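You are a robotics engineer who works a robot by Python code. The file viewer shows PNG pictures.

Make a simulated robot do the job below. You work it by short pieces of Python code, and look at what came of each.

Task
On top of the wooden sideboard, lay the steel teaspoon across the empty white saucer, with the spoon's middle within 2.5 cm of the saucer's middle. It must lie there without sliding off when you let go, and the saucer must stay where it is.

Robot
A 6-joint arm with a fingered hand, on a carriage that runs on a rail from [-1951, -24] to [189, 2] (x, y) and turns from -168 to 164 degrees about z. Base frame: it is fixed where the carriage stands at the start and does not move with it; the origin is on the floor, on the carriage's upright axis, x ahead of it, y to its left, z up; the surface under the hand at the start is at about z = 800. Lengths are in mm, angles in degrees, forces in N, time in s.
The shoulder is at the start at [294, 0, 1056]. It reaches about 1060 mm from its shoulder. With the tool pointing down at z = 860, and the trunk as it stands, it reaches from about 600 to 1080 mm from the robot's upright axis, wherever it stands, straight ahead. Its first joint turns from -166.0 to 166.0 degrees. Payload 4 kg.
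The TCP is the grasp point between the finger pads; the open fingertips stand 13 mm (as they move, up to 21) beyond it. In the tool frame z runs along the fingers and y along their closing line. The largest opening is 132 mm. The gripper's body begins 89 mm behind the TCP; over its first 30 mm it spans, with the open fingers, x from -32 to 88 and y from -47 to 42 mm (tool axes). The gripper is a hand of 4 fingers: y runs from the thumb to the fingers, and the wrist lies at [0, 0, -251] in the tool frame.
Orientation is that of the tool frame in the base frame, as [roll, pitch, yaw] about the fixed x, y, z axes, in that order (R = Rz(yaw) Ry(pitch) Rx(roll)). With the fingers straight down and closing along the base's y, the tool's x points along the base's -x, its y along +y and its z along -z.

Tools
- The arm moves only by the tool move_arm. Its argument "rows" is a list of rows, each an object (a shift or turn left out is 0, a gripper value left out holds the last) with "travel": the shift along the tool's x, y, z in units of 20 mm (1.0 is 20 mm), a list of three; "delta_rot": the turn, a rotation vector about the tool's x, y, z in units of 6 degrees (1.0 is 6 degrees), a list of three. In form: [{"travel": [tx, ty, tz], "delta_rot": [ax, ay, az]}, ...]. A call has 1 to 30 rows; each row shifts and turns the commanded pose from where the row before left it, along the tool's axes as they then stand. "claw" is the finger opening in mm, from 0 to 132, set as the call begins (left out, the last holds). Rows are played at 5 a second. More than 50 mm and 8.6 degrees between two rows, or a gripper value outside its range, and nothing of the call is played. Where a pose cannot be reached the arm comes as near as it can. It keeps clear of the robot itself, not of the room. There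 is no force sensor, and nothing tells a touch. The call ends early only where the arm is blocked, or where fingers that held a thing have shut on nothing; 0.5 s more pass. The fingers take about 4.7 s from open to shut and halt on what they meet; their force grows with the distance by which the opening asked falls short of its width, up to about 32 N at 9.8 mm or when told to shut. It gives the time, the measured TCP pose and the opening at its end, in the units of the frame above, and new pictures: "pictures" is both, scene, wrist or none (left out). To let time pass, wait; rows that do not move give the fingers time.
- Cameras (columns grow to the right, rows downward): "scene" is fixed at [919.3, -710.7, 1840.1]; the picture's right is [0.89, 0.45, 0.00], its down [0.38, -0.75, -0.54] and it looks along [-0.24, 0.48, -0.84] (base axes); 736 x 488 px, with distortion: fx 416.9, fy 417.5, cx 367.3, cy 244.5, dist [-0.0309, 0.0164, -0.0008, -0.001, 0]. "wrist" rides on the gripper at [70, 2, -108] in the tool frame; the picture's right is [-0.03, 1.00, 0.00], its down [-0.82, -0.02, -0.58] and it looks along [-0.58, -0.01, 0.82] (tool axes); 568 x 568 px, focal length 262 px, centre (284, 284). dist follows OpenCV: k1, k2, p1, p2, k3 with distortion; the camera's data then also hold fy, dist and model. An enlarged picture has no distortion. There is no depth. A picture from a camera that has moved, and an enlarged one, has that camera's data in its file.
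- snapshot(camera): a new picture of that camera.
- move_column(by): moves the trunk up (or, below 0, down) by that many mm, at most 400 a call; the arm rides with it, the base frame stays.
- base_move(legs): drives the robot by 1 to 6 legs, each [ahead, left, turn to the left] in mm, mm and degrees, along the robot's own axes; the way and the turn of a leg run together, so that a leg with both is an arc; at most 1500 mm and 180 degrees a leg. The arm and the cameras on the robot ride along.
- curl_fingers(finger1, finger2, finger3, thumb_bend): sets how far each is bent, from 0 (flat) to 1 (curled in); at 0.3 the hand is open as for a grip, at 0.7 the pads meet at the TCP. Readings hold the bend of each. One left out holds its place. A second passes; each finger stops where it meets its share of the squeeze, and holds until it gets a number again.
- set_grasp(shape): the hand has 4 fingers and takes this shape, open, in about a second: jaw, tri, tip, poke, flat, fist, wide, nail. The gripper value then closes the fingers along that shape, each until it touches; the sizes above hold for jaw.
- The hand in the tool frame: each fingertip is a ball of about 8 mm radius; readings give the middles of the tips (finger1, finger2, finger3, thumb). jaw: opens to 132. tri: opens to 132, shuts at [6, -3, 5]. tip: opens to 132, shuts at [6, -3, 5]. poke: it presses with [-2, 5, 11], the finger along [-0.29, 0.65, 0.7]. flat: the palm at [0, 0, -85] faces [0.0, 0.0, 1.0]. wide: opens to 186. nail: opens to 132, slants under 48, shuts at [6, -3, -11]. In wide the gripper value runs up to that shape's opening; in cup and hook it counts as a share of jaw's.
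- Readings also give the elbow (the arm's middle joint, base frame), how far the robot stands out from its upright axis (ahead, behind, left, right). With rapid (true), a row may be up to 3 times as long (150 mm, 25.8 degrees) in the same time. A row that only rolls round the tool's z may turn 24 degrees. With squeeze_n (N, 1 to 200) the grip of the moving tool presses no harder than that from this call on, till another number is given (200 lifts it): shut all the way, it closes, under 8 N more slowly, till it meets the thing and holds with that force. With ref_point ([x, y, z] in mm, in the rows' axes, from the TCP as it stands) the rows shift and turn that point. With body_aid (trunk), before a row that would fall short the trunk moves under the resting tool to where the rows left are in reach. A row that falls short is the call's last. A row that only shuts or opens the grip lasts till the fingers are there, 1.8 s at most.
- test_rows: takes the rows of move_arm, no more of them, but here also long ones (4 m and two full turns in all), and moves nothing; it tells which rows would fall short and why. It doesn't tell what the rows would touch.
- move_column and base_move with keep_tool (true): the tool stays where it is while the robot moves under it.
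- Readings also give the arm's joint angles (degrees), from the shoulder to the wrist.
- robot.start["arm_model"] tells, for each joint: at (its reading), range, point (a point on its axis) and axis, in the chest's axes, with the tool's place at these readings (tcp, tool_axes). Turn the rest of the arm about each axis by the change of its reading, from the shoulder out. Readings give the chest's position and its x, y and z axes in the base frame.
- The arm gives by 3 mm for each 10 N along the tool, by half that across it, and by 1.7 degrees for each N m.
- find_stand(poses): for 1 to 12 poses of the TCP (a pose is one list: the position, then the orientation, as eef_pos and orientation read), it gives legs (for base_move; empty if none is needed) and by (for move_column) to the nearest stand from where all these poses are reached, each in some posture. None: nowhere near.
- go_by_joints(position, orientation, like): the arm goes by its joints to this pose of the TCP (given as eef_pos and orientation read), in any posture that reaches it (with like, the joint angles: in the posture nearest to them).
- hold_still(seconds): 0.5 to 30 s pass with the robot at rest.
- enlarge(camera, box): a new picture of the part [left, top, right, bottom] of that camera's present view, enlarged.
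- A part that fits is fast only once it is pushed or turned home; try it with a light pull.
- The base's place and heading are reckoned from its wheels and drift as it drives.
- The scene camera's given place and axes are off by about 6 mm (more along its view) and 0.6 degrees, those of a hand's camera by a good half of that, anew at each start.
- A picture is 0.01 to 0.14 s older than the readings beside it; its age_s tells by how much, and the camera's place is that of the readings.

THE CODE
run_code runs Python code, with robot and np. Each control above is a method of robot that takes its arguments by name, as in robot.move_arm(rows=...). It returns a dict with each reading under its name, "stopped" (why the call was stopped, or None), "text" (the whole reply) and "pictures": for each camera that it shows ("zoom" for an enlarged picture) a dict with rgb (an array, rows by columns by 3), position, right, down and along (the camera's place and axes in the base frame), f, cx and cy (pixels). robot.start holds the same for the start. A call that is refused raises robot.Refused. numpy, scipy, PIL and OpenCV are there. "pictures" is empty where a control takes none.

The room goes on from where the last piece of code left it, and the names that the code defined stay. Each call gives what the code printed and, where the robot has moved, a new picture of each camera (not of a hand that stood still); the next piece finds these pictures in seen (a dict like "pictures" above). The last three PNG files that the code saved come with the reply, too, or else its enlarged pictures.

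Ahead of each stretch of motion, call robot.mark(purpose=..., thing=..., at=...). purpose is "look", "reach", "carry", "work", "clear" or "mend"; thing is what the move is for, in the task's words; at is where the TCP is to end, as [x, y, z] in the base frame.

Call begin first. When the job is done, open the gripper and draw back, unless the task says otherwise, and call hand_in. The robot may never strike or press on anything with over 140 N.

Request:
begin()

```text
The code runs in /workdir/runs/start0.
t: 0.0
eef_pos: [737.0, -127.2, 1028.2]
orientation: [-180.0, 0.0, 179.9]
opening: 131.7
shape: jaw
bend: [0.3, 0.3, 0.3, 0.3]
fingertips: [[18.0, 74.4, 5.7], [-17.9, 74.1, 5.1], [-17.3, -73.4, 5.8], [17.9, -74.2, 4.7]]
joint angles: [16.0, 12.3, 0.0, 112.4, 0.0, 55.3, -106.0]
elbow: [419.1, -37.2, 1461.5]
trunk travel left (down, up): [-371.0, 257.0]
robot x, y, heading: [1.3, -2.6, -0.1]
stands out: [794.0, 2182.0, 246.0, 238.0]
chest position: [295.1, 0.6, 1056.2]
chest axes: [[1.0, 0.0, 0.0], [0.0, 1.0, 0.0], [0.0, 0.0, 1.0]]
at 0 s; pictures: scene, wrist
```

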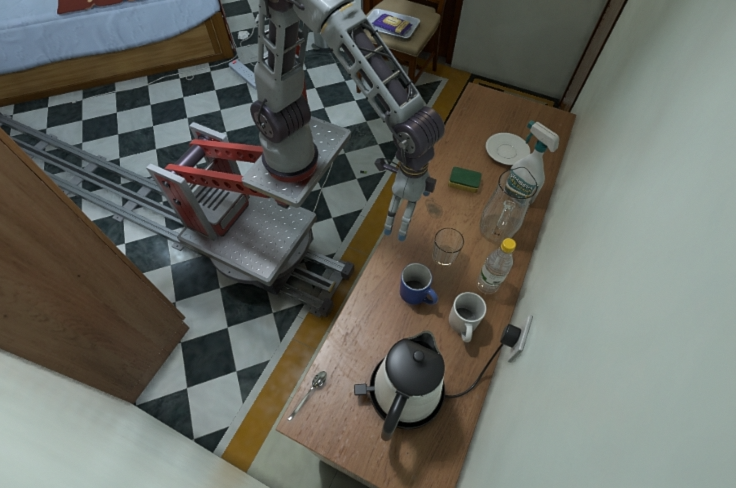

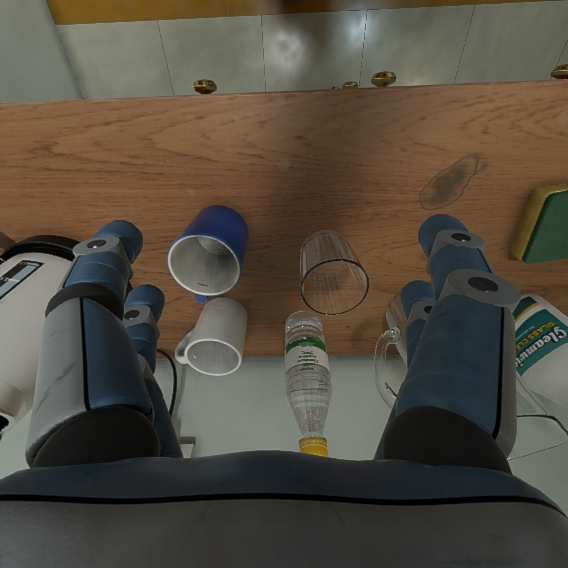

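```python
print(robot.start.keys())
print(robot.start['arm_model'])
for k,v in robot.start['pictures'].items():
    print(k,{a:b for a,b in v.items() if a!='rgb'})
from PIL import Image
z1=robot.enlarge(camera='scene',box=[268,355,348,435])
z2=robot.enlarge(camera='scene',box=[467,110,557,200])
z3=robot.enlarge(camera='scene',box=[260,220,540,488])
for z in (z1,z2,z3):
    print({a:b for a,b in z['pictures']['zoom'].items() if a!='rgb'}, z['pictures']['zoom']['rgb'].shape)
```

```text
dict_keys(['stopped', 'text', 't', 'eef_pos', 'orientation', 'opening', 'shape', 'bend', 'fingertips', 'joint angles', 'elbow', 'trunk travel left (down, up)', 'robot x, y, heading', 'stands out', 'chest position', 'chest axes', 'pictures', 'arm_model'])
{'at': [16.01, 12.31, 0.0, 112.42, 0.0, 55.26, -106.0], 'range': [[-164.0, 164.0], [-84.0, 118.0], [0.0, 0.0], [2.0, 147.0], [-164.0, 164.0], [-115.0, 115.0], [-172.0, 172.0]], 'point': [[0.0, 0.0, -162.5], [0.0, 0.0, 0.0], [26.1, -7.5, 124.3], [124.5, -35.7, 405.7], [241.5, -69.3, 370.1], [443.5, -127.2, 224.4], [443.5, -127.2, 154.4]], 'axis': [[0.0, 0.0, -1.0], [0.2757, 0.9612, 0.0], [0.0, 0.0, 0.0], [0.2757, 0.9612, 0.0], [0.7899, -0.2266, -0.5698], [0.2757, 0.9612, -0.0001], [0.0, 0.0, -1.0]], 'slides': [False, False, False, False, False, False, False], 'tcp': [443.5, -127.2, -27.0], 'tool_axes': [[-1.0, 0.0, 0.0], [0.0, 1.0, 0.0], [0.0, 0.0, -1.0]]}
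scene {'position': array([ 919.3, -710.7, 1840.1]), 'right': array([0.8918, 0.4524, 0.    ]), 'down': array([ 0.382 , -0.7532, -0.5355]), 'along': array([-0.2422,  0.4776, -0.8445]), 'f': 416.9, 'cx': 367.3, 'cy': 244.5, 'fy': 417.5, 'dist': array([-0.0309,  0.0164, -0.0008, -0.001 ,  0.    ]), 'model': 'radial', 'age_s': 0.034}
wrist {'position': array([ 668.4, -126.1, 1136.4]), 'right': array([ 2.490e-02,  9.997e-01, -6.000e-04]), 'down': array([ 0.8163, -0.02  ,  0.5774]), 'along': array([ 0.5772, -0.0148, -0.8165]), 'f': 261.5, 'cx': 284.0, 'cy': 284.0, 'age_s': 0.04}
{'position': array([ 919.3, -710.7, 1840.1]), 'right': array([0.8918, 0.4524, 0.    ]), 'down': array([ 0.382 , -0.7532, -0.5355]), 'along': array([-0.2422,  0.4776, -0.8445]), 'f': 2501.1, 'cx': 725.6, 'cy': -664.0, 'age_s': 0.034} (486, 736, 3)
{'position': array([ 919.3, -710.7, 1840.1]), 'right': array([0.8918, 0.4524, 0.    ]), 'down': array([ 0.382 , -0.7532, -0.5355]), 'along': array([-0.2422,  0.4776, -0.8445]), 'f': 2233.2, 'cx': -412.7, 'cy': 724.9, 'age_s': 0.034} (486, 736, 3)
{'position': array([ 919.3, -710.7, 1840.1]), 'right': array([0.8918, 0.4524, 0.    ]), 'down': array([ 0.382 , -0.7532, -0.5355]), 'along': array([-0.2422,  0.4776, -0.8445]), 'f': 747.8, 'cx': 307.8, 'cy': 43.9, 'age_s': 0.034} (486, 736, 3)
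at 0 s; pictures: 002_zoom.png, 003_zoom.png, 004_zoom.png
```

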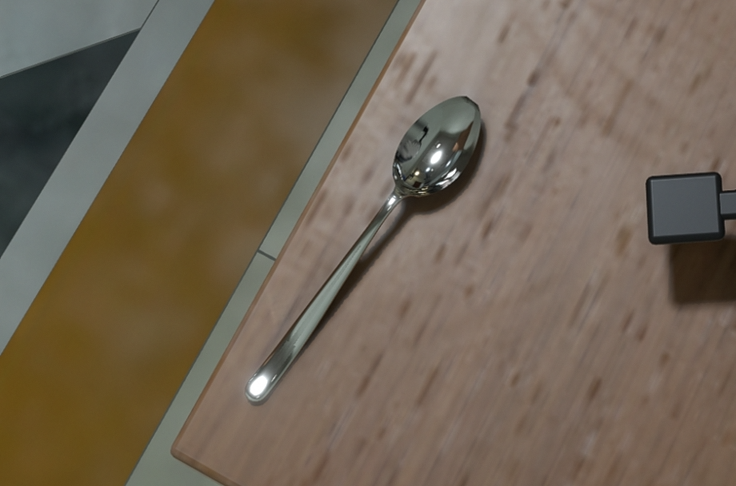

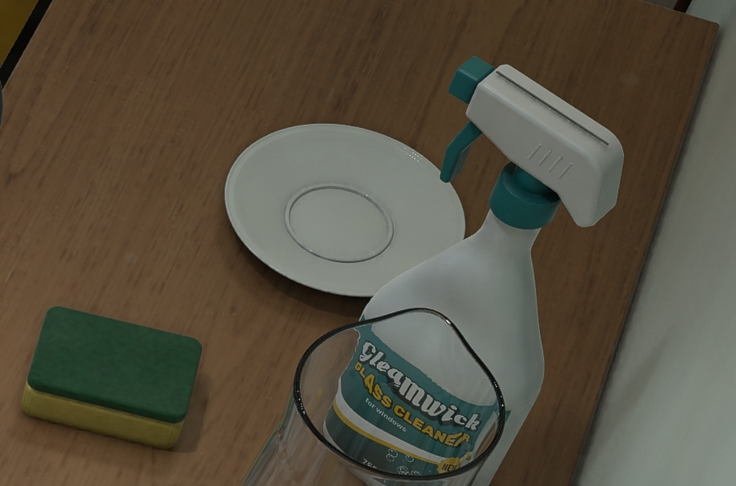

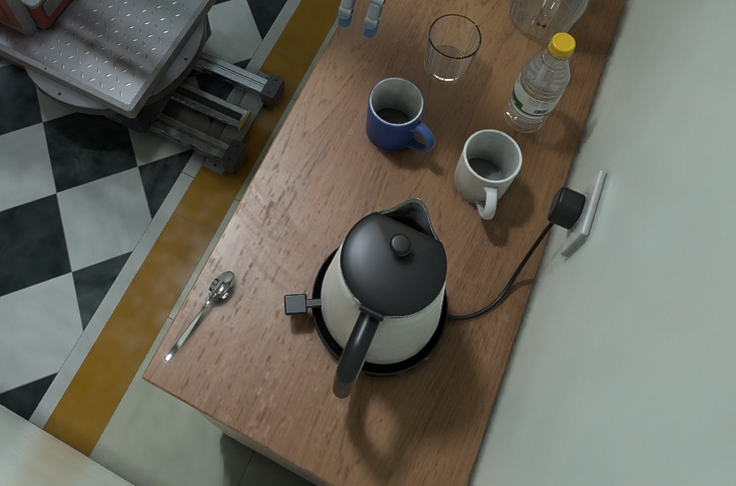

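```python
import cv2
from scipy.spatial.transform import Rotation as Rot
np.set_printoptions(precision=1,suppress=True)
def ray(c,u,v):
    if 'dist' in c and c.get('dist') is not None:
        K=np.array([[c['f'],0,c['cx']],[0,c.get('fy',c['f']),c['cy']],[0,0,1]])
        x,y=cv2.undistortPoints(np.array([[[u,v]]],float),K,np.array(c['dist']))[0,0]
    else:
        x=(u-c['cx'])/c['f'];y=(v-c['cy'])/c['f']
    d=np.array(c['along'])+x*np.array(c['right'])+y*np.array(c['down'])
    return np.array(c['position'],float),d/np.linalg.norm(d)
def onz(c,u,v,z):
    p,d=ray(c,u,v);return p+d*(z-p[2])/d[2]
def tri(*obs):
    A=np.zeros((3,3));b=np.zeros(3);rs=[ray(*o) for o in obs]
    for p,d in rs:
        M=np.eye(3)-np.outer(d,d);A+=M;b+=M@p
    X=np.linalg.solve(A,b)
    return X,[round(float(np.linalg.norm(np.cross(X-p,d))),1) for p,d in rs]
def proj(c,X):
    d=np.array(X,float)-c['position'];z=d@c['along']
    x=d@c['right']/z;y=d@c['down']/z
    return np.array([c['cx']+c['f']*x,c['cy']+c['f']*y])
S0=robot.start['pictures']['scene'];W0=robot.start['pictures']['wrist']
Z1,Z2,Z3=[z['pictures']['zoom'] for z in (z1,z2,z3)]
print('stain',tri((S0,434,208),(W0,451,181)))
print('sponge',tri((Z2,27,385),(W0,551,193)))
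for n,p in dict(tip=(470,97),neck=(399,193),end=(252,402),mid=(345,268),corner=(172,452),edge=(424,0),bl=(396,150),br=(470,163)).items(): print(n,onz(Z1,*p,803))
for n,p in dict(c=(339,223),l=(224,192),r=(466,228),t=(320,123),b=(350,296)).items(): print(n,onz(Z2,*p,805),onz(Z2,*p,818))
za=robot.enlarge(camera='scene',box=[400,150,500,250])
zb=robot.enlarge(camera='wrist',box=[400,120,568,288])
zc=robot.enlarge(camera='scene',box=[420,60,600,260])
```

```text
stain (array([750.2,  64.4, 829.6]), [4.4, 4.4])
sponge (array([758.6, 167.3, 848.9]), [5.3, 5.3])
tip [ 695.8 -502.6  803. ]
neck [ 689.5 -548.8  803. ]
end [ 679.3 -642.1  803. ]
mid [ 685.3 -583.5  803. ]
corner [ 661.7 -671.1  803. ]
edge [ 658.3 -476.2  803. ]
bl [ 679.7 -534.7  803. ]
br [ 709.1 -525.6  803. ]
c [879.5 431.6 805. ] [880.  417.3 818. ]
l [805.1 424.9 805. ] [806.5 410.7 818. ]
r [953.1 464.  805. ] [952.7 449.3 818. ]
t [841.6 514.9 805. ] [842.6 499.5 818. ]
b [904.  373.4 805. ] [904.2 359.8 818. ]
at 0 s; pictures: 005_zoom.png, 006_zoom.png, 007_zoom.png
```

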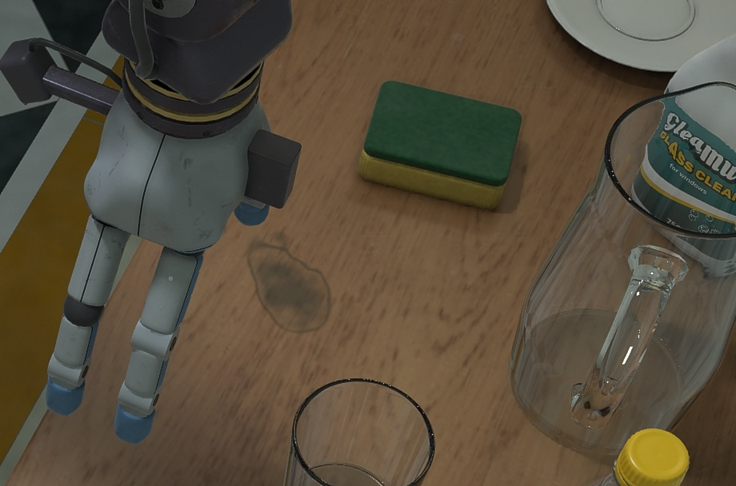

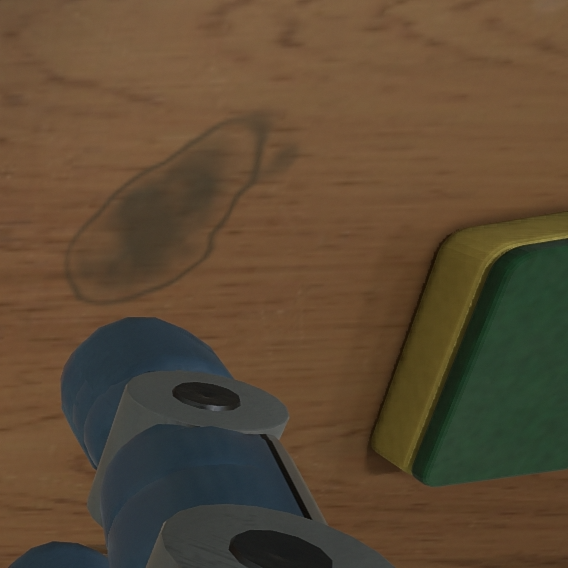

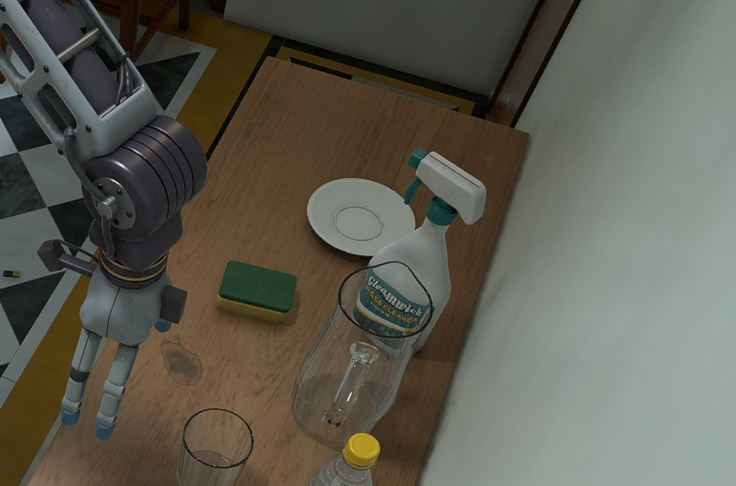

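```python
ZA,ZB,ZC=[z['pictures']['zoom'] for z in (za,zb,zc)]
print(tri((ZA,250,243),(ZB,266,118)),tri((ZA,280,240),(ZB,284,157)))
def Rof(r): return Rot.from_euler('xyz',r['orientation'],degrees=True)
def down(yaw): return Rot.from_euler('xyz',[180,0,yaw],degrees=True)
def rows_from(p0,R0,poses):
    rows=[];p=np.array(p0,float);R=R0
    for q,Q in poses:
        rows.append({'travel':(R.inv().apply(q-p)/20).tolist(),'delta_rot':((R.inv()*Q).as_rotvec(degrees=True)/6).tolist()})
        p,R=np.array(q,float),Q
    return rows
def ease(n,k=3):
    w=np.array([min(1,(i+0.7)/k,(n-i-0.3)/k) for i in range(n)]);return np.cumsum(w)/w.sum()
def path(r,p1,R1,ctrl=(),step=36,ang=7,k=3):
    from math import comb
    p0=np.array(r['eef_pos'],float);R0=Rof(r)
    P=np.array([p0,*ctrl,p1],float);m=len(P)-1
    t=np.linspace(0,1,400)
    C=sum(comb(m,i)*((1-t)**(m-i)*t**i)[:,None]*P[i] for i in range(m+1))
    L=np.r_[0,np.cumsum(np.linalg.norm(np.diff(C,axis=0),axis=1))]
    rv=(R0.inv()*R1).as_rotvec(degrees=True)
    n=1
    while True:
        s=ease(n,k);ds=np.diff(np.r_[0,s]).max()
        if ds*L[-1]<=step and ds*np.linalg.norm(rv)<=ang:break
        n+=1
    poses=[(np.array([np.interp(a*L[-1],L,C[:,j]) for j in range(3)]),R0*Rot.from_rotvec(rv*a,degrees=True)) for a in s]
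    return rows_from(p0,R0,poses)
def show(r):
    for k in ('stopped','t','eef_pos','orientation','opening','bend','fingertips','joint angles'): print(k,r.get(k))
rows=path(robot.start,[688,-575,915],down(83.3),ctrl=[[690,-480,1030]])
print(len(rows));print(robot.test_rows(rows=rows)['text'])
print(robot.find_stand(poses=[[688,-575,800,180,0,83],[880,420,815,180,0,150],[880,420,930,180,0,150]])['text'])
for n,(u,v,z) in dict(spraybase=(392,330,800),sprayhead=(450,170,1050),nozzle=(415,157,1040),jugbase=(340,410,800),jugtop=(385,300,1010)).items(): print(n,onz(ZC,u,v,z))
for n,(u,v,z) in dict(kettlebase=(380,305,815),lever=(295,304,835),blue=(395,100,895),glass=(454,36,900)).items(): print(n,onz(Z3,u,v,z))
```

```text
(array([720.1,  71.7, 845.8]), [2.5, 2.5]) (array([733.8,  90.9, 834. ]), [3.2, 3.2])
17
every row is in reach
fingertips at the last pose, as now bent (base frame): [[765.0, -566.0, 910.0], [761.0, -602.0, 910.0], [614.0, -585.0, 910.0], [618.0, -549.0, 910.0]]
legs: [[138.0, 1.7, 0.0]]
by: 0.0
spraybase [976.1 266.4 800. ]
sprayhead [ 957.1  288.6 1050. ]
nozzle [ 916.1  304.4 1040. ]
jugbase [953.3 110.4 800. ]
jugtop [ 946.5  106.4 1010. ]
kettlebase [ 896.7 -454.   815. ]
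lever [ 797.8 -508.   835. ]
blue [ 802.3 -204.5  895. ]
glass [838.7 -67.4 900. ]
at 0 s; pictures: scene, wrist
```

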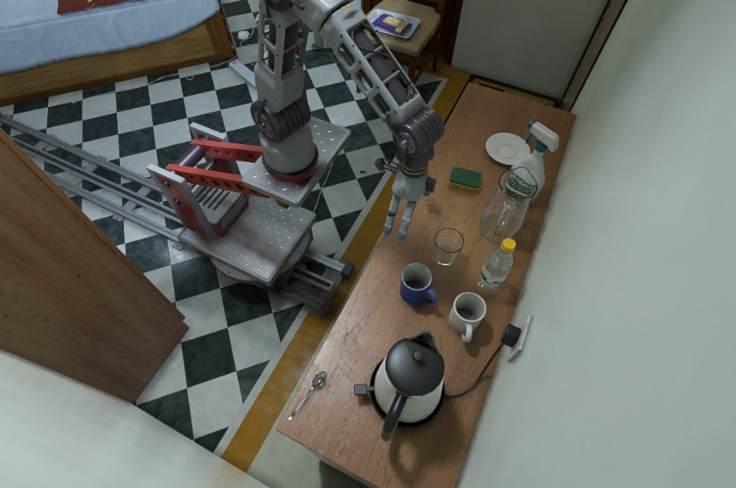

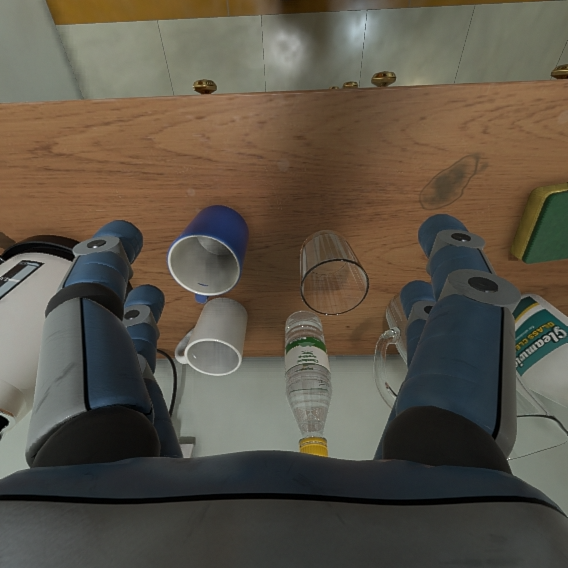

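```python
st=robot.start
for t in st['fingertips']:
    X=np.array(st['eef_pos'])+Rof(st).apply(t);print(X,proj(ZA,X),proj(W0,X))
poses=[(np.array(p,float),down(y)) for p,y in [([688,-575,930],83),([688,-575,795],83),([688,-575,900],83),([690,0,940],120),([880,420,900],150),([880,420,810],150)]]
print(robot.test_rows(rows=rows_from(st['eef_pos'],Rof(st),poses))['text'])
# front edge from both cameras
for z in (780,800,820,840):
    print(z,[onz(W0,*p,z)[:2] for p in [(0,103),(284,91),(567,79)]],[onz(Z3,*p,z)[:2] for p in [(143,378),(240,200),(330,40)]],onz(ZC,268,57,z)[:2], 'back',onz(W0,265,356,z)[:2],onz(Z3,580,150,z)[:2])
```

```text
[ 719.1  -52.8 1022.5] [193.9 201.6] [445.1 228.3]
[ 755.   -53.1 1023.1] [257.7 225.8] [423.  291.1]
[ 754.2 -200.6 1022.4] [138.5 439.8] [152.4 294.3]
[ 719.  -201.4 1023.5] [ 71.9 412.2] [126.2 236.2]
every row is in reach
fingertips at the last pose, as now bent (base frame): [[901.0, 493.0, 806.0], [932.0, 475.0, 806.0], [859.0, 347.0, 806.0], [827.0, 365.0, 806.0]]
780 [array([ 664. , -444.7]), array([ 661.2, -126.1]), array([658.4, 177.8])] [array([ 657.1, -670.2]), array([ 649.6, -401. ]), array([645.1, -87.3])] [633.5 761.8] back [1102.1 -176.5] [1076.6  -94.1]
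800 [array([ 664.3, -426.8]), array([ 661.6, -126.1]), array([658.9, 160.8])] [array([ 662., -671.]), array([ 654.7, -406.9]), array([650.3, -99.1])] [638.9 734. ] back [1077.8 -173.7] [1073.7 -105.7]
820 [array([ 664.5, -409. ]), array([ 662. , -126.1]), array([659.5, 143.7])] [array([ 667. , -671.7]), array([ 659.7, -412.7]), array([ 655.4, -110.8])] [644.3 706.3] back [1053.5 -170.8] [1070.7 -117.3]
840 [array([ 664.8, -391.1]), array([ 662.4, -126.1]), array([660. , 126.6])] [array([ 671.9, -672.5]), array([ 664.8, -418.5]), array([ 660.6, -122.6])] [649.6 678.5] back [1029.1 -168. ] [1067.7 -129. ]
at 0 s; pictures: scene, wrist
```

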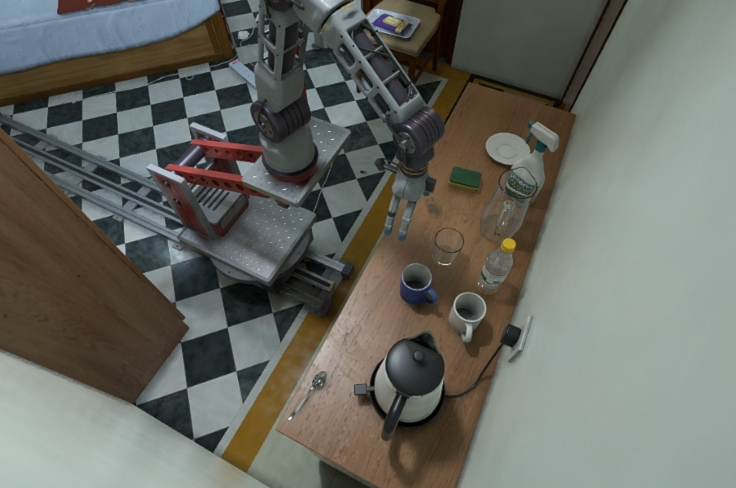

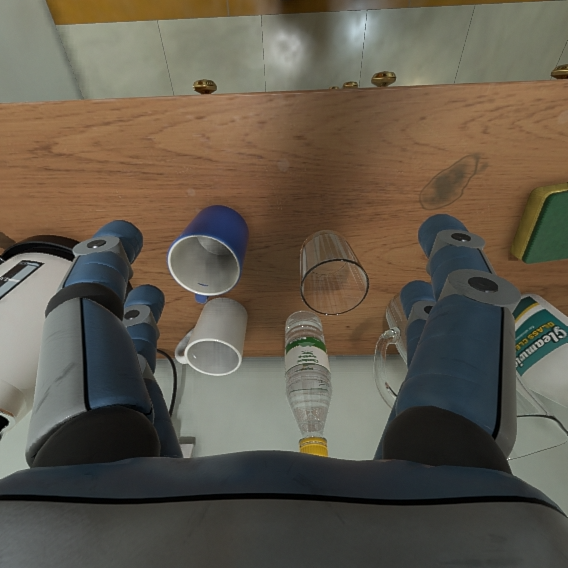

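```python
robot.mark(purpose='reach',thing='steel teaspoon',at=[692,-580,800])
r=robot.set_grasp(shape='nail');show(r)
r=robot.move_arm(rows=path(r,[692,-580,915],down(83.3),ctrl=[[692,-520,1030]]),claw=30,pictures='both');show(r)
rA=r;WA=r['pictures']['wrist']
```

```text
stopped None
t 0.9
eef_pos [737.0, -127.2, 1028.2]
orientation [-180.0, 0.0, 179.9]
opening 131.7
bend [0.3, 0.3, 0.3, 0.3]
fingertips [[18.0, 74.4, 5.7], [-17.9, 74.1, 5.1], [-17.3, -73.4, 5.8], [17.9, -74.2, 4.7]]
joint angles [16.0, 12.3, 0.0, 112.4, 0.0, 55.3, -106.0]
stopped None
t 4.8
eef_pos [694.8, -579.0, 917.8]
orientation [179.9, -0.1, 83.4]
opening 29.0
bend [0.66, 0.66, 0.66, 0.51]
fingertips [[17.8, 23.0, -11.5], [-18.3, 22.9, -10.7], [-18.3, -22.6, -10.7], [17.7, -23.4, -10.9]]
joint angles [55.4, 49.7, 0.0, 66.7, 0.1, 63.6, -48.8]
at 5 s; pictures: scene, wrist
```

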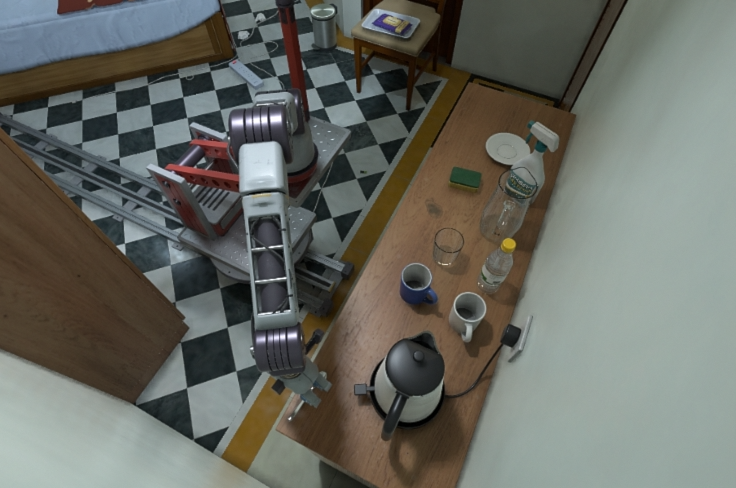

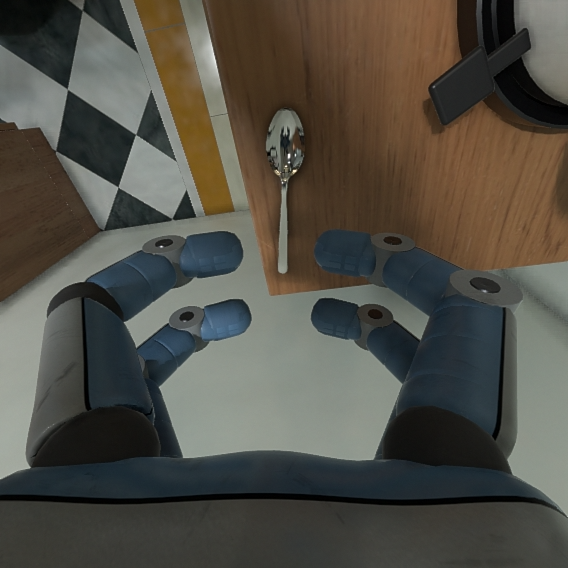

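```python
def zoom(cam,box):
    return robot.enlarge(camera=cam,box=box)['pictures']['zoom']
A1=zoom('wrist',[180,95,390,305]);A2=zoom('wrist',[160,200,400,380]);A3=zoom('scene',[255,350,355,440])
print({a:b for a,b in WA.items() if a!='rgb'})
```

```text
{'position': array([ 703.8, -511.2, 1025.4]), 'right': array([ 1. , -0.1,  0. ]), 'down': array([-0.1, -0.8,  0.6]), 'along': array([-0.1, -0.6, -0.8]), 'f': 261.5, 'cx': 284.0, 'cy': 284.0, 'age_s': 0.047}
at 5 s; pictures: 016_zoom.png, 017_zoom.png, 018_zoom.png
```

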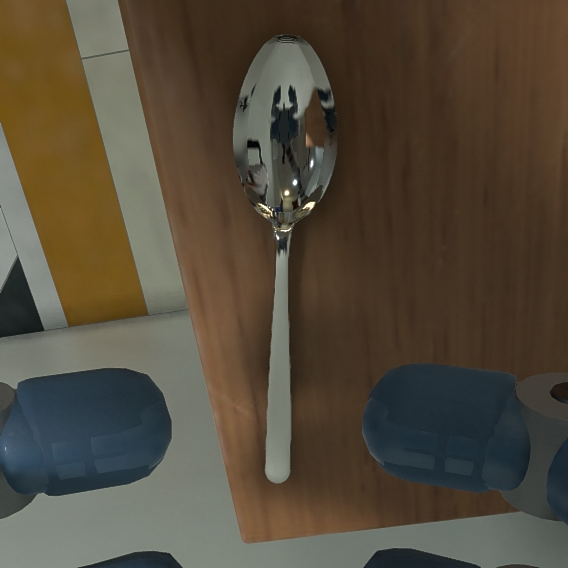

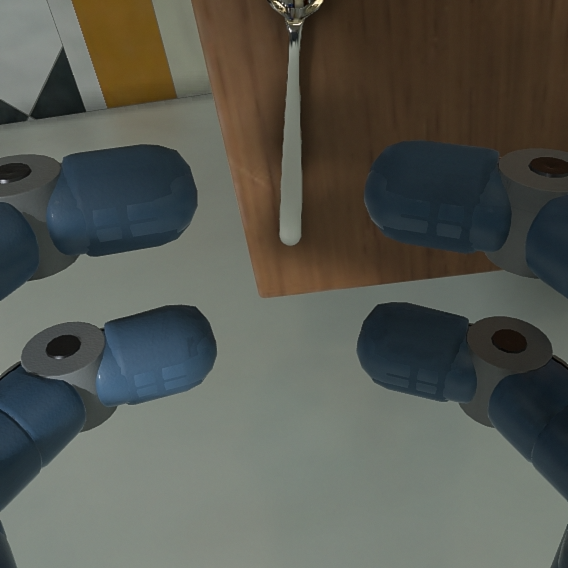

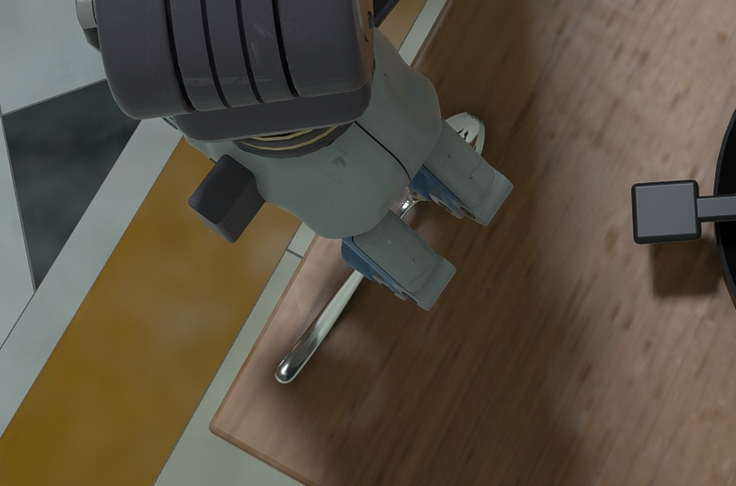

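```python
print('corner',tri((Z1,173,452),(A1,245,542)))
print('end',tri((Z1,254,402),(A1,277,483)))
print('neck',tri((Z1,397,196),(A1,283,232)))
print('tip',tri((Z1,472,99),(A1,288,36)))
for z in (795,800,805,810):
    print(z,[onz(A1,*p,z) for p in [(288,36),(283,232),(277,483),(245,542)]])
for t in rA['fingertips']:
    X=np.array(rA['eef_pos'])+Rof(rA).apply(t);print(X,proj(A2,X), 8*A2['f']/((X-A2['position'])@A2['along']))
im=A2['rgb'].copy()
for t in rA['fingertips']:
    X=np.array(rA['eef_pos'])+Rof(rA).apply(t);u=proj(A2,X);cv2.circle(im,tuple(int(round(a)) for a in u),int(8*A2['f']/((X-A2['position'])@A2['along'])),(255,0,0),1)
Image.fromarray(im).save('ov.png')
# orthophotos for texture matching between the two wrist views
def ortho(c,z,x0,x1,y0,y1,s=2):
    xs=np.arange(x0,x1,1/s);ys=np.arange(y1,y0,-1/s)
    X,Y=np.meshgrid(xs,ys);D=np.stack([X,Y,np.full_like(X,z)],-1)-c['position']
    zz=D@c['along'];u=c['cx']+c['f']*(D@c['right'])/zz;v=c['cy']+c['f']*(D@c['down'])/zz
    return cv2.remap(c['rgb'],(u-0.5).astype('f4'),(v-0.5).astype('f4'),cv2.INTER_CUBIC)
Image.fromarray(np.hstack([ortho(c,800,640,840,-700,-350) for c in (W0,WA,Z1)])).save('or.png')
```

```text
corner (array([ 666.5, -671.3,  815.1]), [1.5, 1.5])
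end (array([ 684.1, -642.9,  820.5]), [0.1, 0.1])
neck (array([ 698.1, -556.1,  841.2]), [0.2, 0.2])
tip (array([ 706.2, -514.2,  852.8]), [2.0, 2.0])
795 [array([ 705.1, -517.1,  795. ]), array([ 696.8, -567.2,  795. ]), array([ 681.8, -659.3,  795. ]), array([ 664.6, -686.1,  795. ])]
800 [array([ 705.1, -517. ,  800. ]), array([ 697., -566.,  800.]), array([ 682.2, -656.1,  800. ]), array([ 665.5, -682.3,  800. ])]
805 [array([ 705.1, -516.8,  805. ]), array([ 697.1, -564.8,  805. ]), array([ 682.7, -652.9,  805. ]), array([ 666.3, -678.5,  805. ])]
810 [array([ 705. , -516.7,  810. ]), array([ 697.3, -563.6,  810. ]), array([ 683.2, -649.7,  810. ]), array([ 667.2, -674.7,  810. ])]
[ 719.7 -564.   929.4] [425.4 185.3] 46.12865092940041
[ 715.4 -599.8  928.5] [406.9 338.5] 38.41216445420885
[ 670.2 -594.6  928.4] [189.  342.3] 38.22462554061176
[ 673.6 -558.7  928.7] [159.4 189.8] 45.62205439344259
at 5 s; pictures: ov.png, or.png
```

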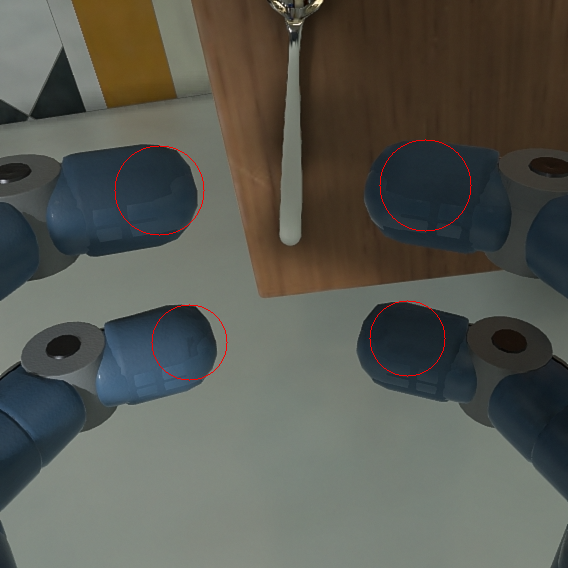

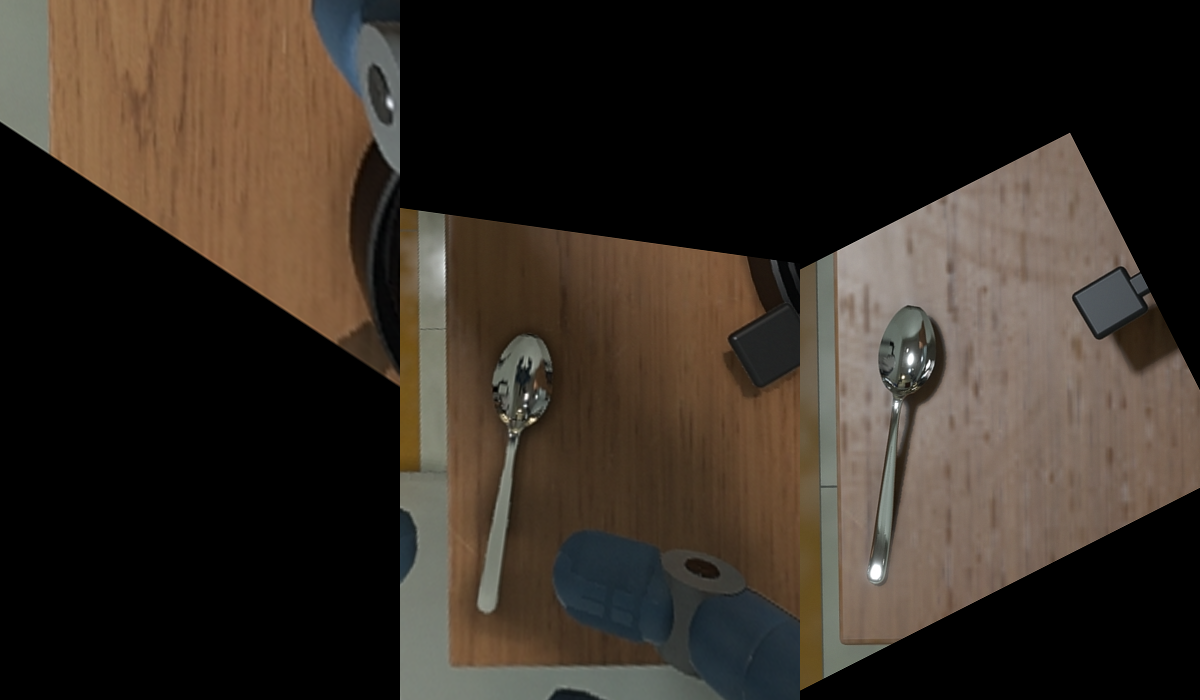

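```python
robot.mark(purpose='reach',thing='steel teaspoon',at=[694.6,-593.3,798])
r=robot.move_arm(rows=path(r,[694.6,-593.3,832],down(80.6),step=25,k=2),claw=20,pictures='both');show(r)
rB=r;WB=r['pictures']['wrist']
B1=zoom('wrist',[130,85,440,395]);B2=zoom('wrist',[180,210,390,420])
```

```text
stopped None
t 6.3
eef_pos [693.0, -592.6, 829.8]
orientation [180.0, -0.2, 80.8]
opening 19.1
bend [0.7, 0.7, 0.7, 0.54]
fingertips [[17.4, 17.1, -11.2], [-17.7, 17.9, -11.1], [-17.9, -18.0, -9.9], [17.9, -17.9, -10.9]]
joint angles [56.2, 57.2, 0.0, 65.6, 0.1, 57.3, -46.9]
at 6 s; pictures: scene, wrist, 020_zoom.png, 021_zoom.png
```

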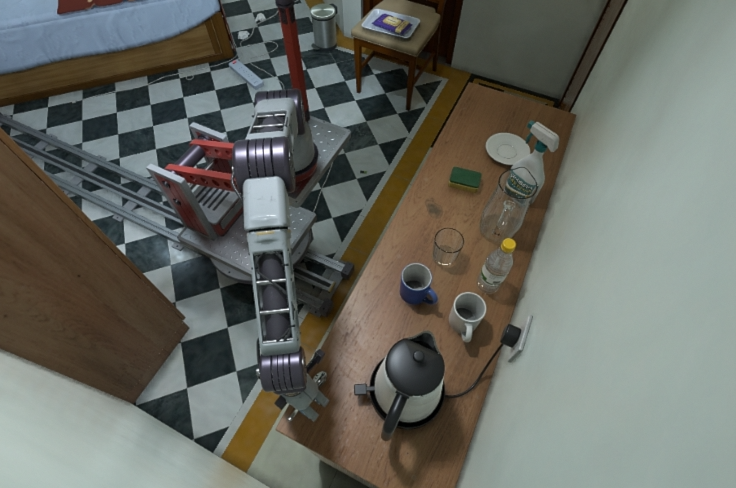

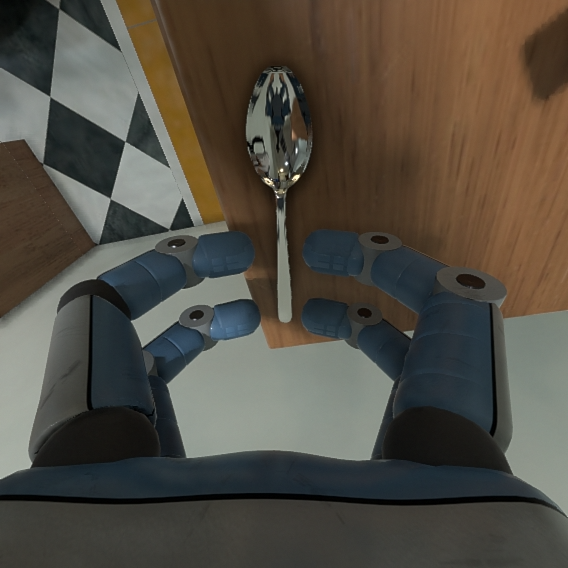

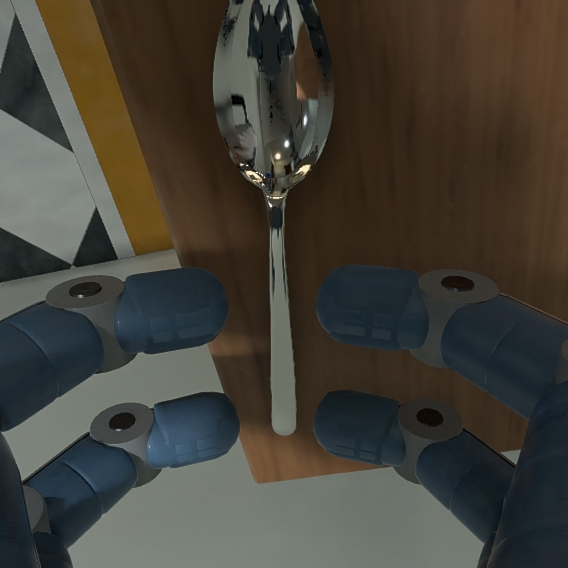

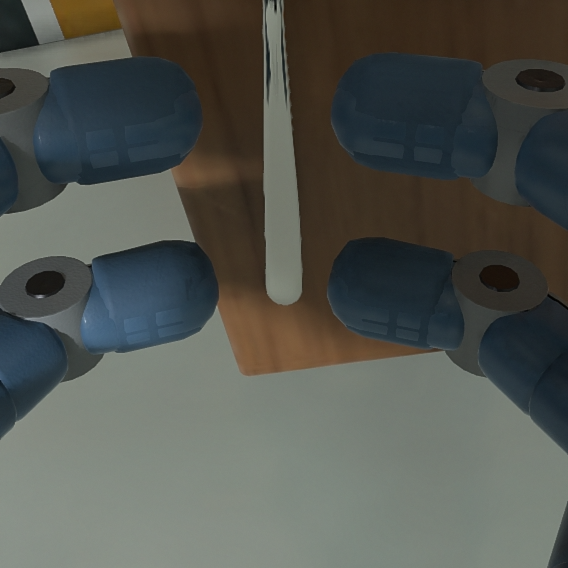

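```python
print('corner',tri((B2,244,376),(A1,245,542)))
print('end',tri((B2,284,305),(A1,277,483)))
print('neck',tri((B1,276,198),(A1,283,232)))
print('tip',tri((WB,277,66),(A1,288,35)))
for z in (795,800,805,810):
    a=[onz(A1,*p,z) for p in [(288,35),(283,232),(277,483),(245,542)]]
    b=[onz(WB,277,66,z),onz(B1,276,198,z),onz(B2,284,305,z),onz(B2,244,376,z)]
    print(z,a,b,np.linalg.norm(a[0]-a[2]),np.linalg.norm(b[0]-b[2]))
# texture match on the wood
def hp(im):
    g=cv2.cvtColor(im,cv2.COLOR_RGB2GRAY).astype('f4');return cv2.GaussianBlur(g,(0,0),1.2)-cv2.GaussianBlur(g,(0,0),6)
for z in range(788,816,2):
    a=hp(ortho(WA,z,716,796,-615,-540,3));b=hp(ortho(WB,z,722,790,-609,-546,3))
    m=cv2.matchTemplate(a,b[:130],cv2.TM_CCOEFF_NORMED);_,mx,_,loc=cv2.minMaxLoc(m);print(z,round(mx,3),np.array(loc)/3-6)
Image.fromarray(np.hstack([ortho(c,801,650,850,-700,-480,3) for c in (WA,WB)])).save('or.png')
```

```text
corner (array([ 664.3, -685.9,  795.2]), [0.4, 0.4])
end (array([ 681.6, -658.4,  796.2]), [0.3, 0.3])
neck (array([ 695.7, -571.1,  776.1]), [0.9, 0.9])
tip (array([ 705.1, -516. ,  829.3]), [0.1, 0.1])
795 [array([ 705.2, -516.9,  795. ]), array([ 696.8, -567.2,  795. ]), array([ 681.8, -659.3,  795. ]), array([ 664.6, -686.1,  795. ])] [array([ 705. , -513.1,  795. ]), array([ 696.3, -565.2,  795. ]), array([ 681. , -659.5,  795. ]), array([ 663.8, -685.9,  795. ])] 144.34601955297006 148.2962484554291
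800 [array([ 705.1, -516.8,  800. ]), array([ 697., -566.,  800.]), array([ 682.2, -656.1,  800. ]), array([ 665.5, -682.3,  800. ])] [array([ 705.1, -513.5,  800. ]), array([ 696.6, -563.8,  800. ]), array([ 681.9, -654.8,  800. ]), array([ 665.3, -680.3,  800. ])] 141.2135104480879 143.12913178450827
805 [array([ 705.1, -516.6,  805. ]), array([ 697.1, -564.8,  805. ]), array([ 682.7, -652.9,  805. ]), array([ 666.3, -678.5,  805. ])] [array([ 705.1, -514. ,  805. ]), array([ 697. , -562.4,  805. ]), array([ 682.8, -650.1,  805. ]), array([ 666.8, -674.7,  805. ])] 138.08100134320568 137.96201511358748
810 [array([ 705.1, -516.5,  810. ]), array([ 697.3, -563.6,  810. ]), array([ 683.2, -649.7,  810. ]), array([ 667.2, -674.7,  810. ])] [array([ 705.1, -514.4,  810. ]), array([ 697.3, -561. ,  810. ]), array([ 683.6, -645.4,  810. ]), array([ 668.2, -669.1,  810. ])] 134.94849223832355 132.79489844266655
788 0.632 [-1.7  2. ]
790 0.666 [-1.7  2. ]
792 0.755 [-1.3  2. ]
794 0.807 [-1.  2.]
796 0.872 [-0.7  2. ]
798 0.902 [-0.3  2.3]
800 0.91 [0.  2.3]
802 0.901 [0.3 2.3]
804 0.883 [0.7 2.3]
806 0.828 [1.  2.3]
808 0.768 [1.3 2.7]
810 0.674 [1.7 2.7]
812 0.609 [2.3 2.7]
814 0.531 [2.7 2.7]
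at 6 s; pictures: or.png
```

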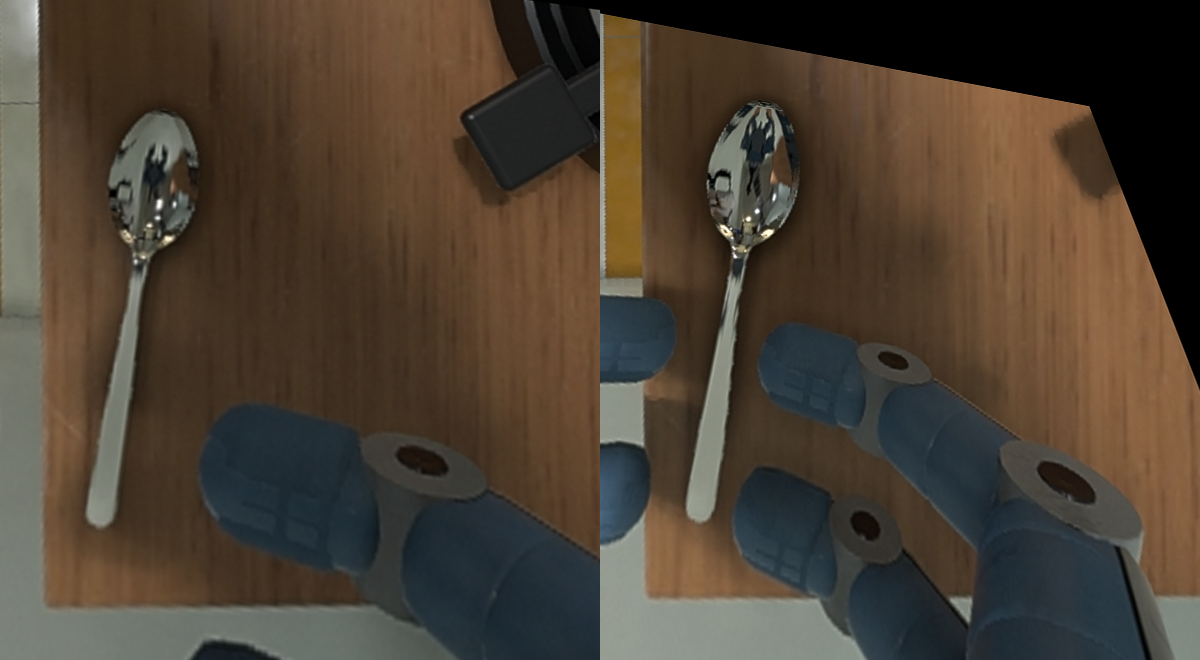

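```python
def totool(r,X): return Rof(r).inv().apply(np.array(X)-np.array(r['eef_pos']))
def ontoolx(r,c,u,v,x):
    p,d=ray(c,u,v);p=totool(r,p);d=Rof(r).inv().apply(d);return p+d*(x-p[0])/d[0]
for x in (26,28,29): print(x,ontoolx(rB,B1,457,283,x),ontoolx(rB,B1,85,290,x),ontoolx(rB,B1,430,417,x-36),ontoolx(rB,B1,122,421,x-36))
print('tips',ontoolx(rB,B2,332,113,18),ontoolx(rB,B2,202,116,18),ontoolx(rB,B2,327,289,-18),ontoolx(rB,B2,219,290,-18))
print([totool(rB,x) for x in (onz(WB,277,66,808),onz(B1,276,198,807),onz(B2,279,150,806),onz(B2,284,305,802))])
```

```text
26 [ 26.   35.6 -21. ] [ 26.  -39.5 -20.1] [-10.   35.8 -20.5] [-10.  -40.  -19.7]
28 [ 28.   34.  -25.1] [ 28.  -37.6 -24.2] [ -8.   34.9 -22.8] [ -8.  -38.9 -22. ]
29 [ 29.   33.2 -27.1] [ 29.  -36.6 -26.3] [ -7.   34.5 -23.9] [ -7.  -38.4 -23.1]
tips [ 18.    8.1 -14.2] [ 18.  -11.5 -14.2] [-18.    7.7 -13.8] [-18.  -11.8 -13.5]
[array([79.2, -0.6, 22.1]), array([30.9, -0.9, 22.9]), array([-11.3,  -0.8,  23.8]), array([-61.4,  -1. ,  27.6])]
at 6 s; pictures: none, as the robot has not moved
```

```python
def tr(*v): return {'travel':[a/20 for a in v]}
r=robot.move_arm(rows=[tr(0,0.5,11),tr(0,0.5,11),tr(0,0,7),tr(0,0,3.3)],pictures='wrist');show(r)
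rC=r;WC=r['pictures']['wrist'];Image.fromarray(WC['rgb']).save('pre.png')
if not r['stopped']:
    r=robot.move_arm(rows=[{}],claw=0,squeeze_n=5,pictures='both');show(r)
    rD=r;D1=zoom('wrist',[170,150,400,380]);Image.fromarray(D1['rgb']).save('post.png')
```

```text
stopped None
t 7.3
eef_pos [694.6, -594.7, 797.8]
orientation [180.0, -0.2, 80.8]
opening 19.1
bend [0.7, 0.7, 0.7, 0.54]
fingertips [[17.4, 17.1, -11.2], [-17.7, 17.9, -11.1], [-17.9, -18.0, -9.9], [17.9, -17.9, -10.9]]
joint angles [56.1, 59.9, 0.0, 65.4, 0.1, 54.9, -46.9]
stopped None
t 8.9
eef_pos [694.6, -594.9, 798.0]
orientation [179.9, -0.1, 80.8]
opening 3.1
bend [0.74, 0.74, 0.74, 0.59]
fingertips [[18.2, 7.6, -9.8], [-17.3, 8.5, -10.9], [-18.6, -10.0, -11.0], [18.0, -9.7, -11.0]]
joint angles [56.1, 59.9, 0.0, 65.4, 0.0, 54.7, -46.8]
at 9 s; pictures: scene, wrist, pre.png, post.png
```

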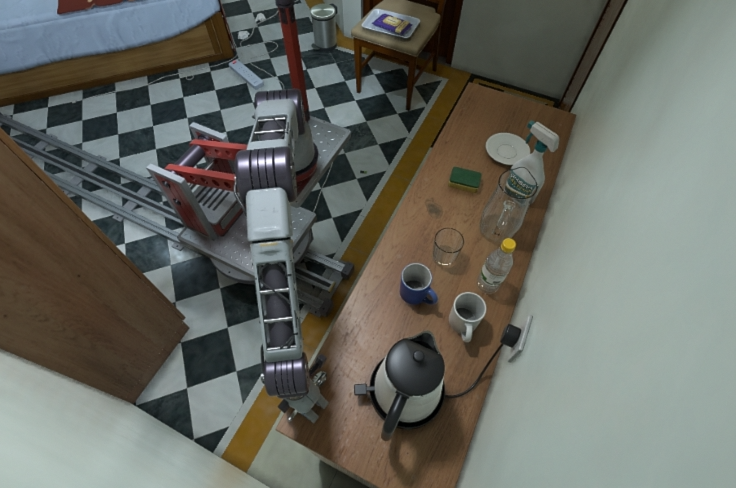

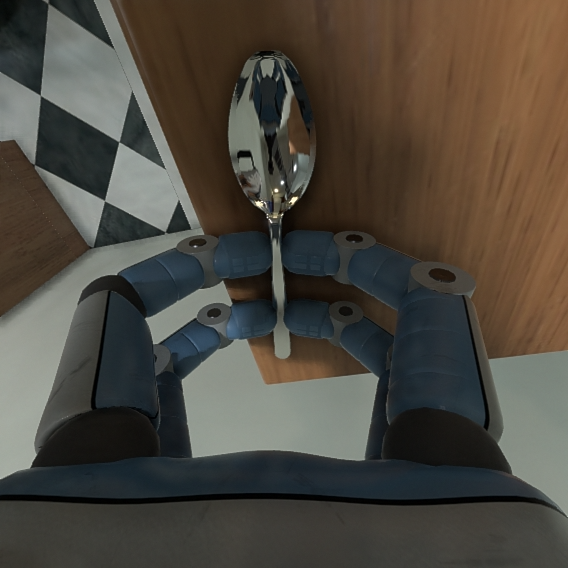

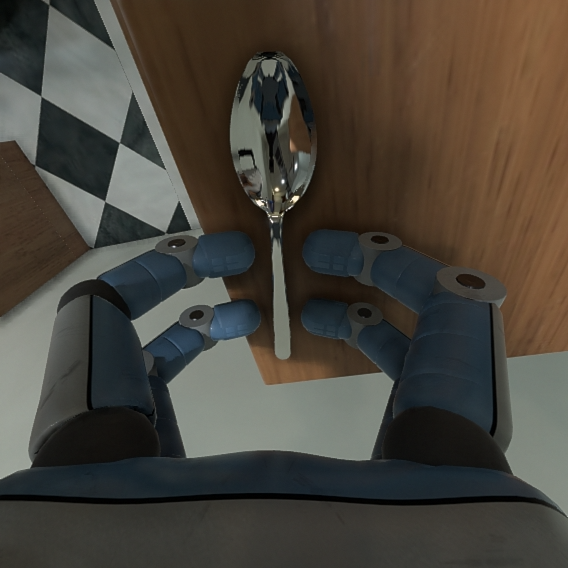

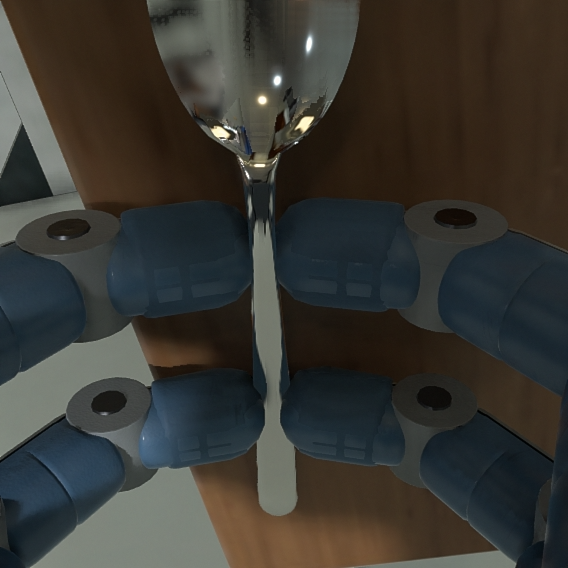

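```python
robot.mark(purpose='carry',thing='steel teaspoon',at=[888,400,815])
r=robot.move_arm(rows=[tr(0,0,-5),tr(0,0,-8),tr(0,0,-8),tr(0,0,-8)],pictures='both');show(r)
rE=r;WE=r['pictures']['wrist'];E1=zoom('wrist',[170,150,400,380]);E2=zoom('scene',[255,350,355,440])
```

```text
stopped None
t 10.1
eef_pos [693.9, -594.4, 826.9]
orientation [179.9, -0.2, 80.8]
opening 3.3
bend [0.75, 0.74, 0.74, 0.59]
fingertips [[18.2, 7.6, -9.8], [-17.3, 8.5, -10.9], [-18.2, -9.3, -12.2], [18.0, -9.7, -11.0]]
joint angles [56.1, 57.6, 0.0, 65.3, 0.1, 57.1, -46.8]
at 10 s; pictures: scene, wrist, 028_zoom.png, 029_zoom.png
```

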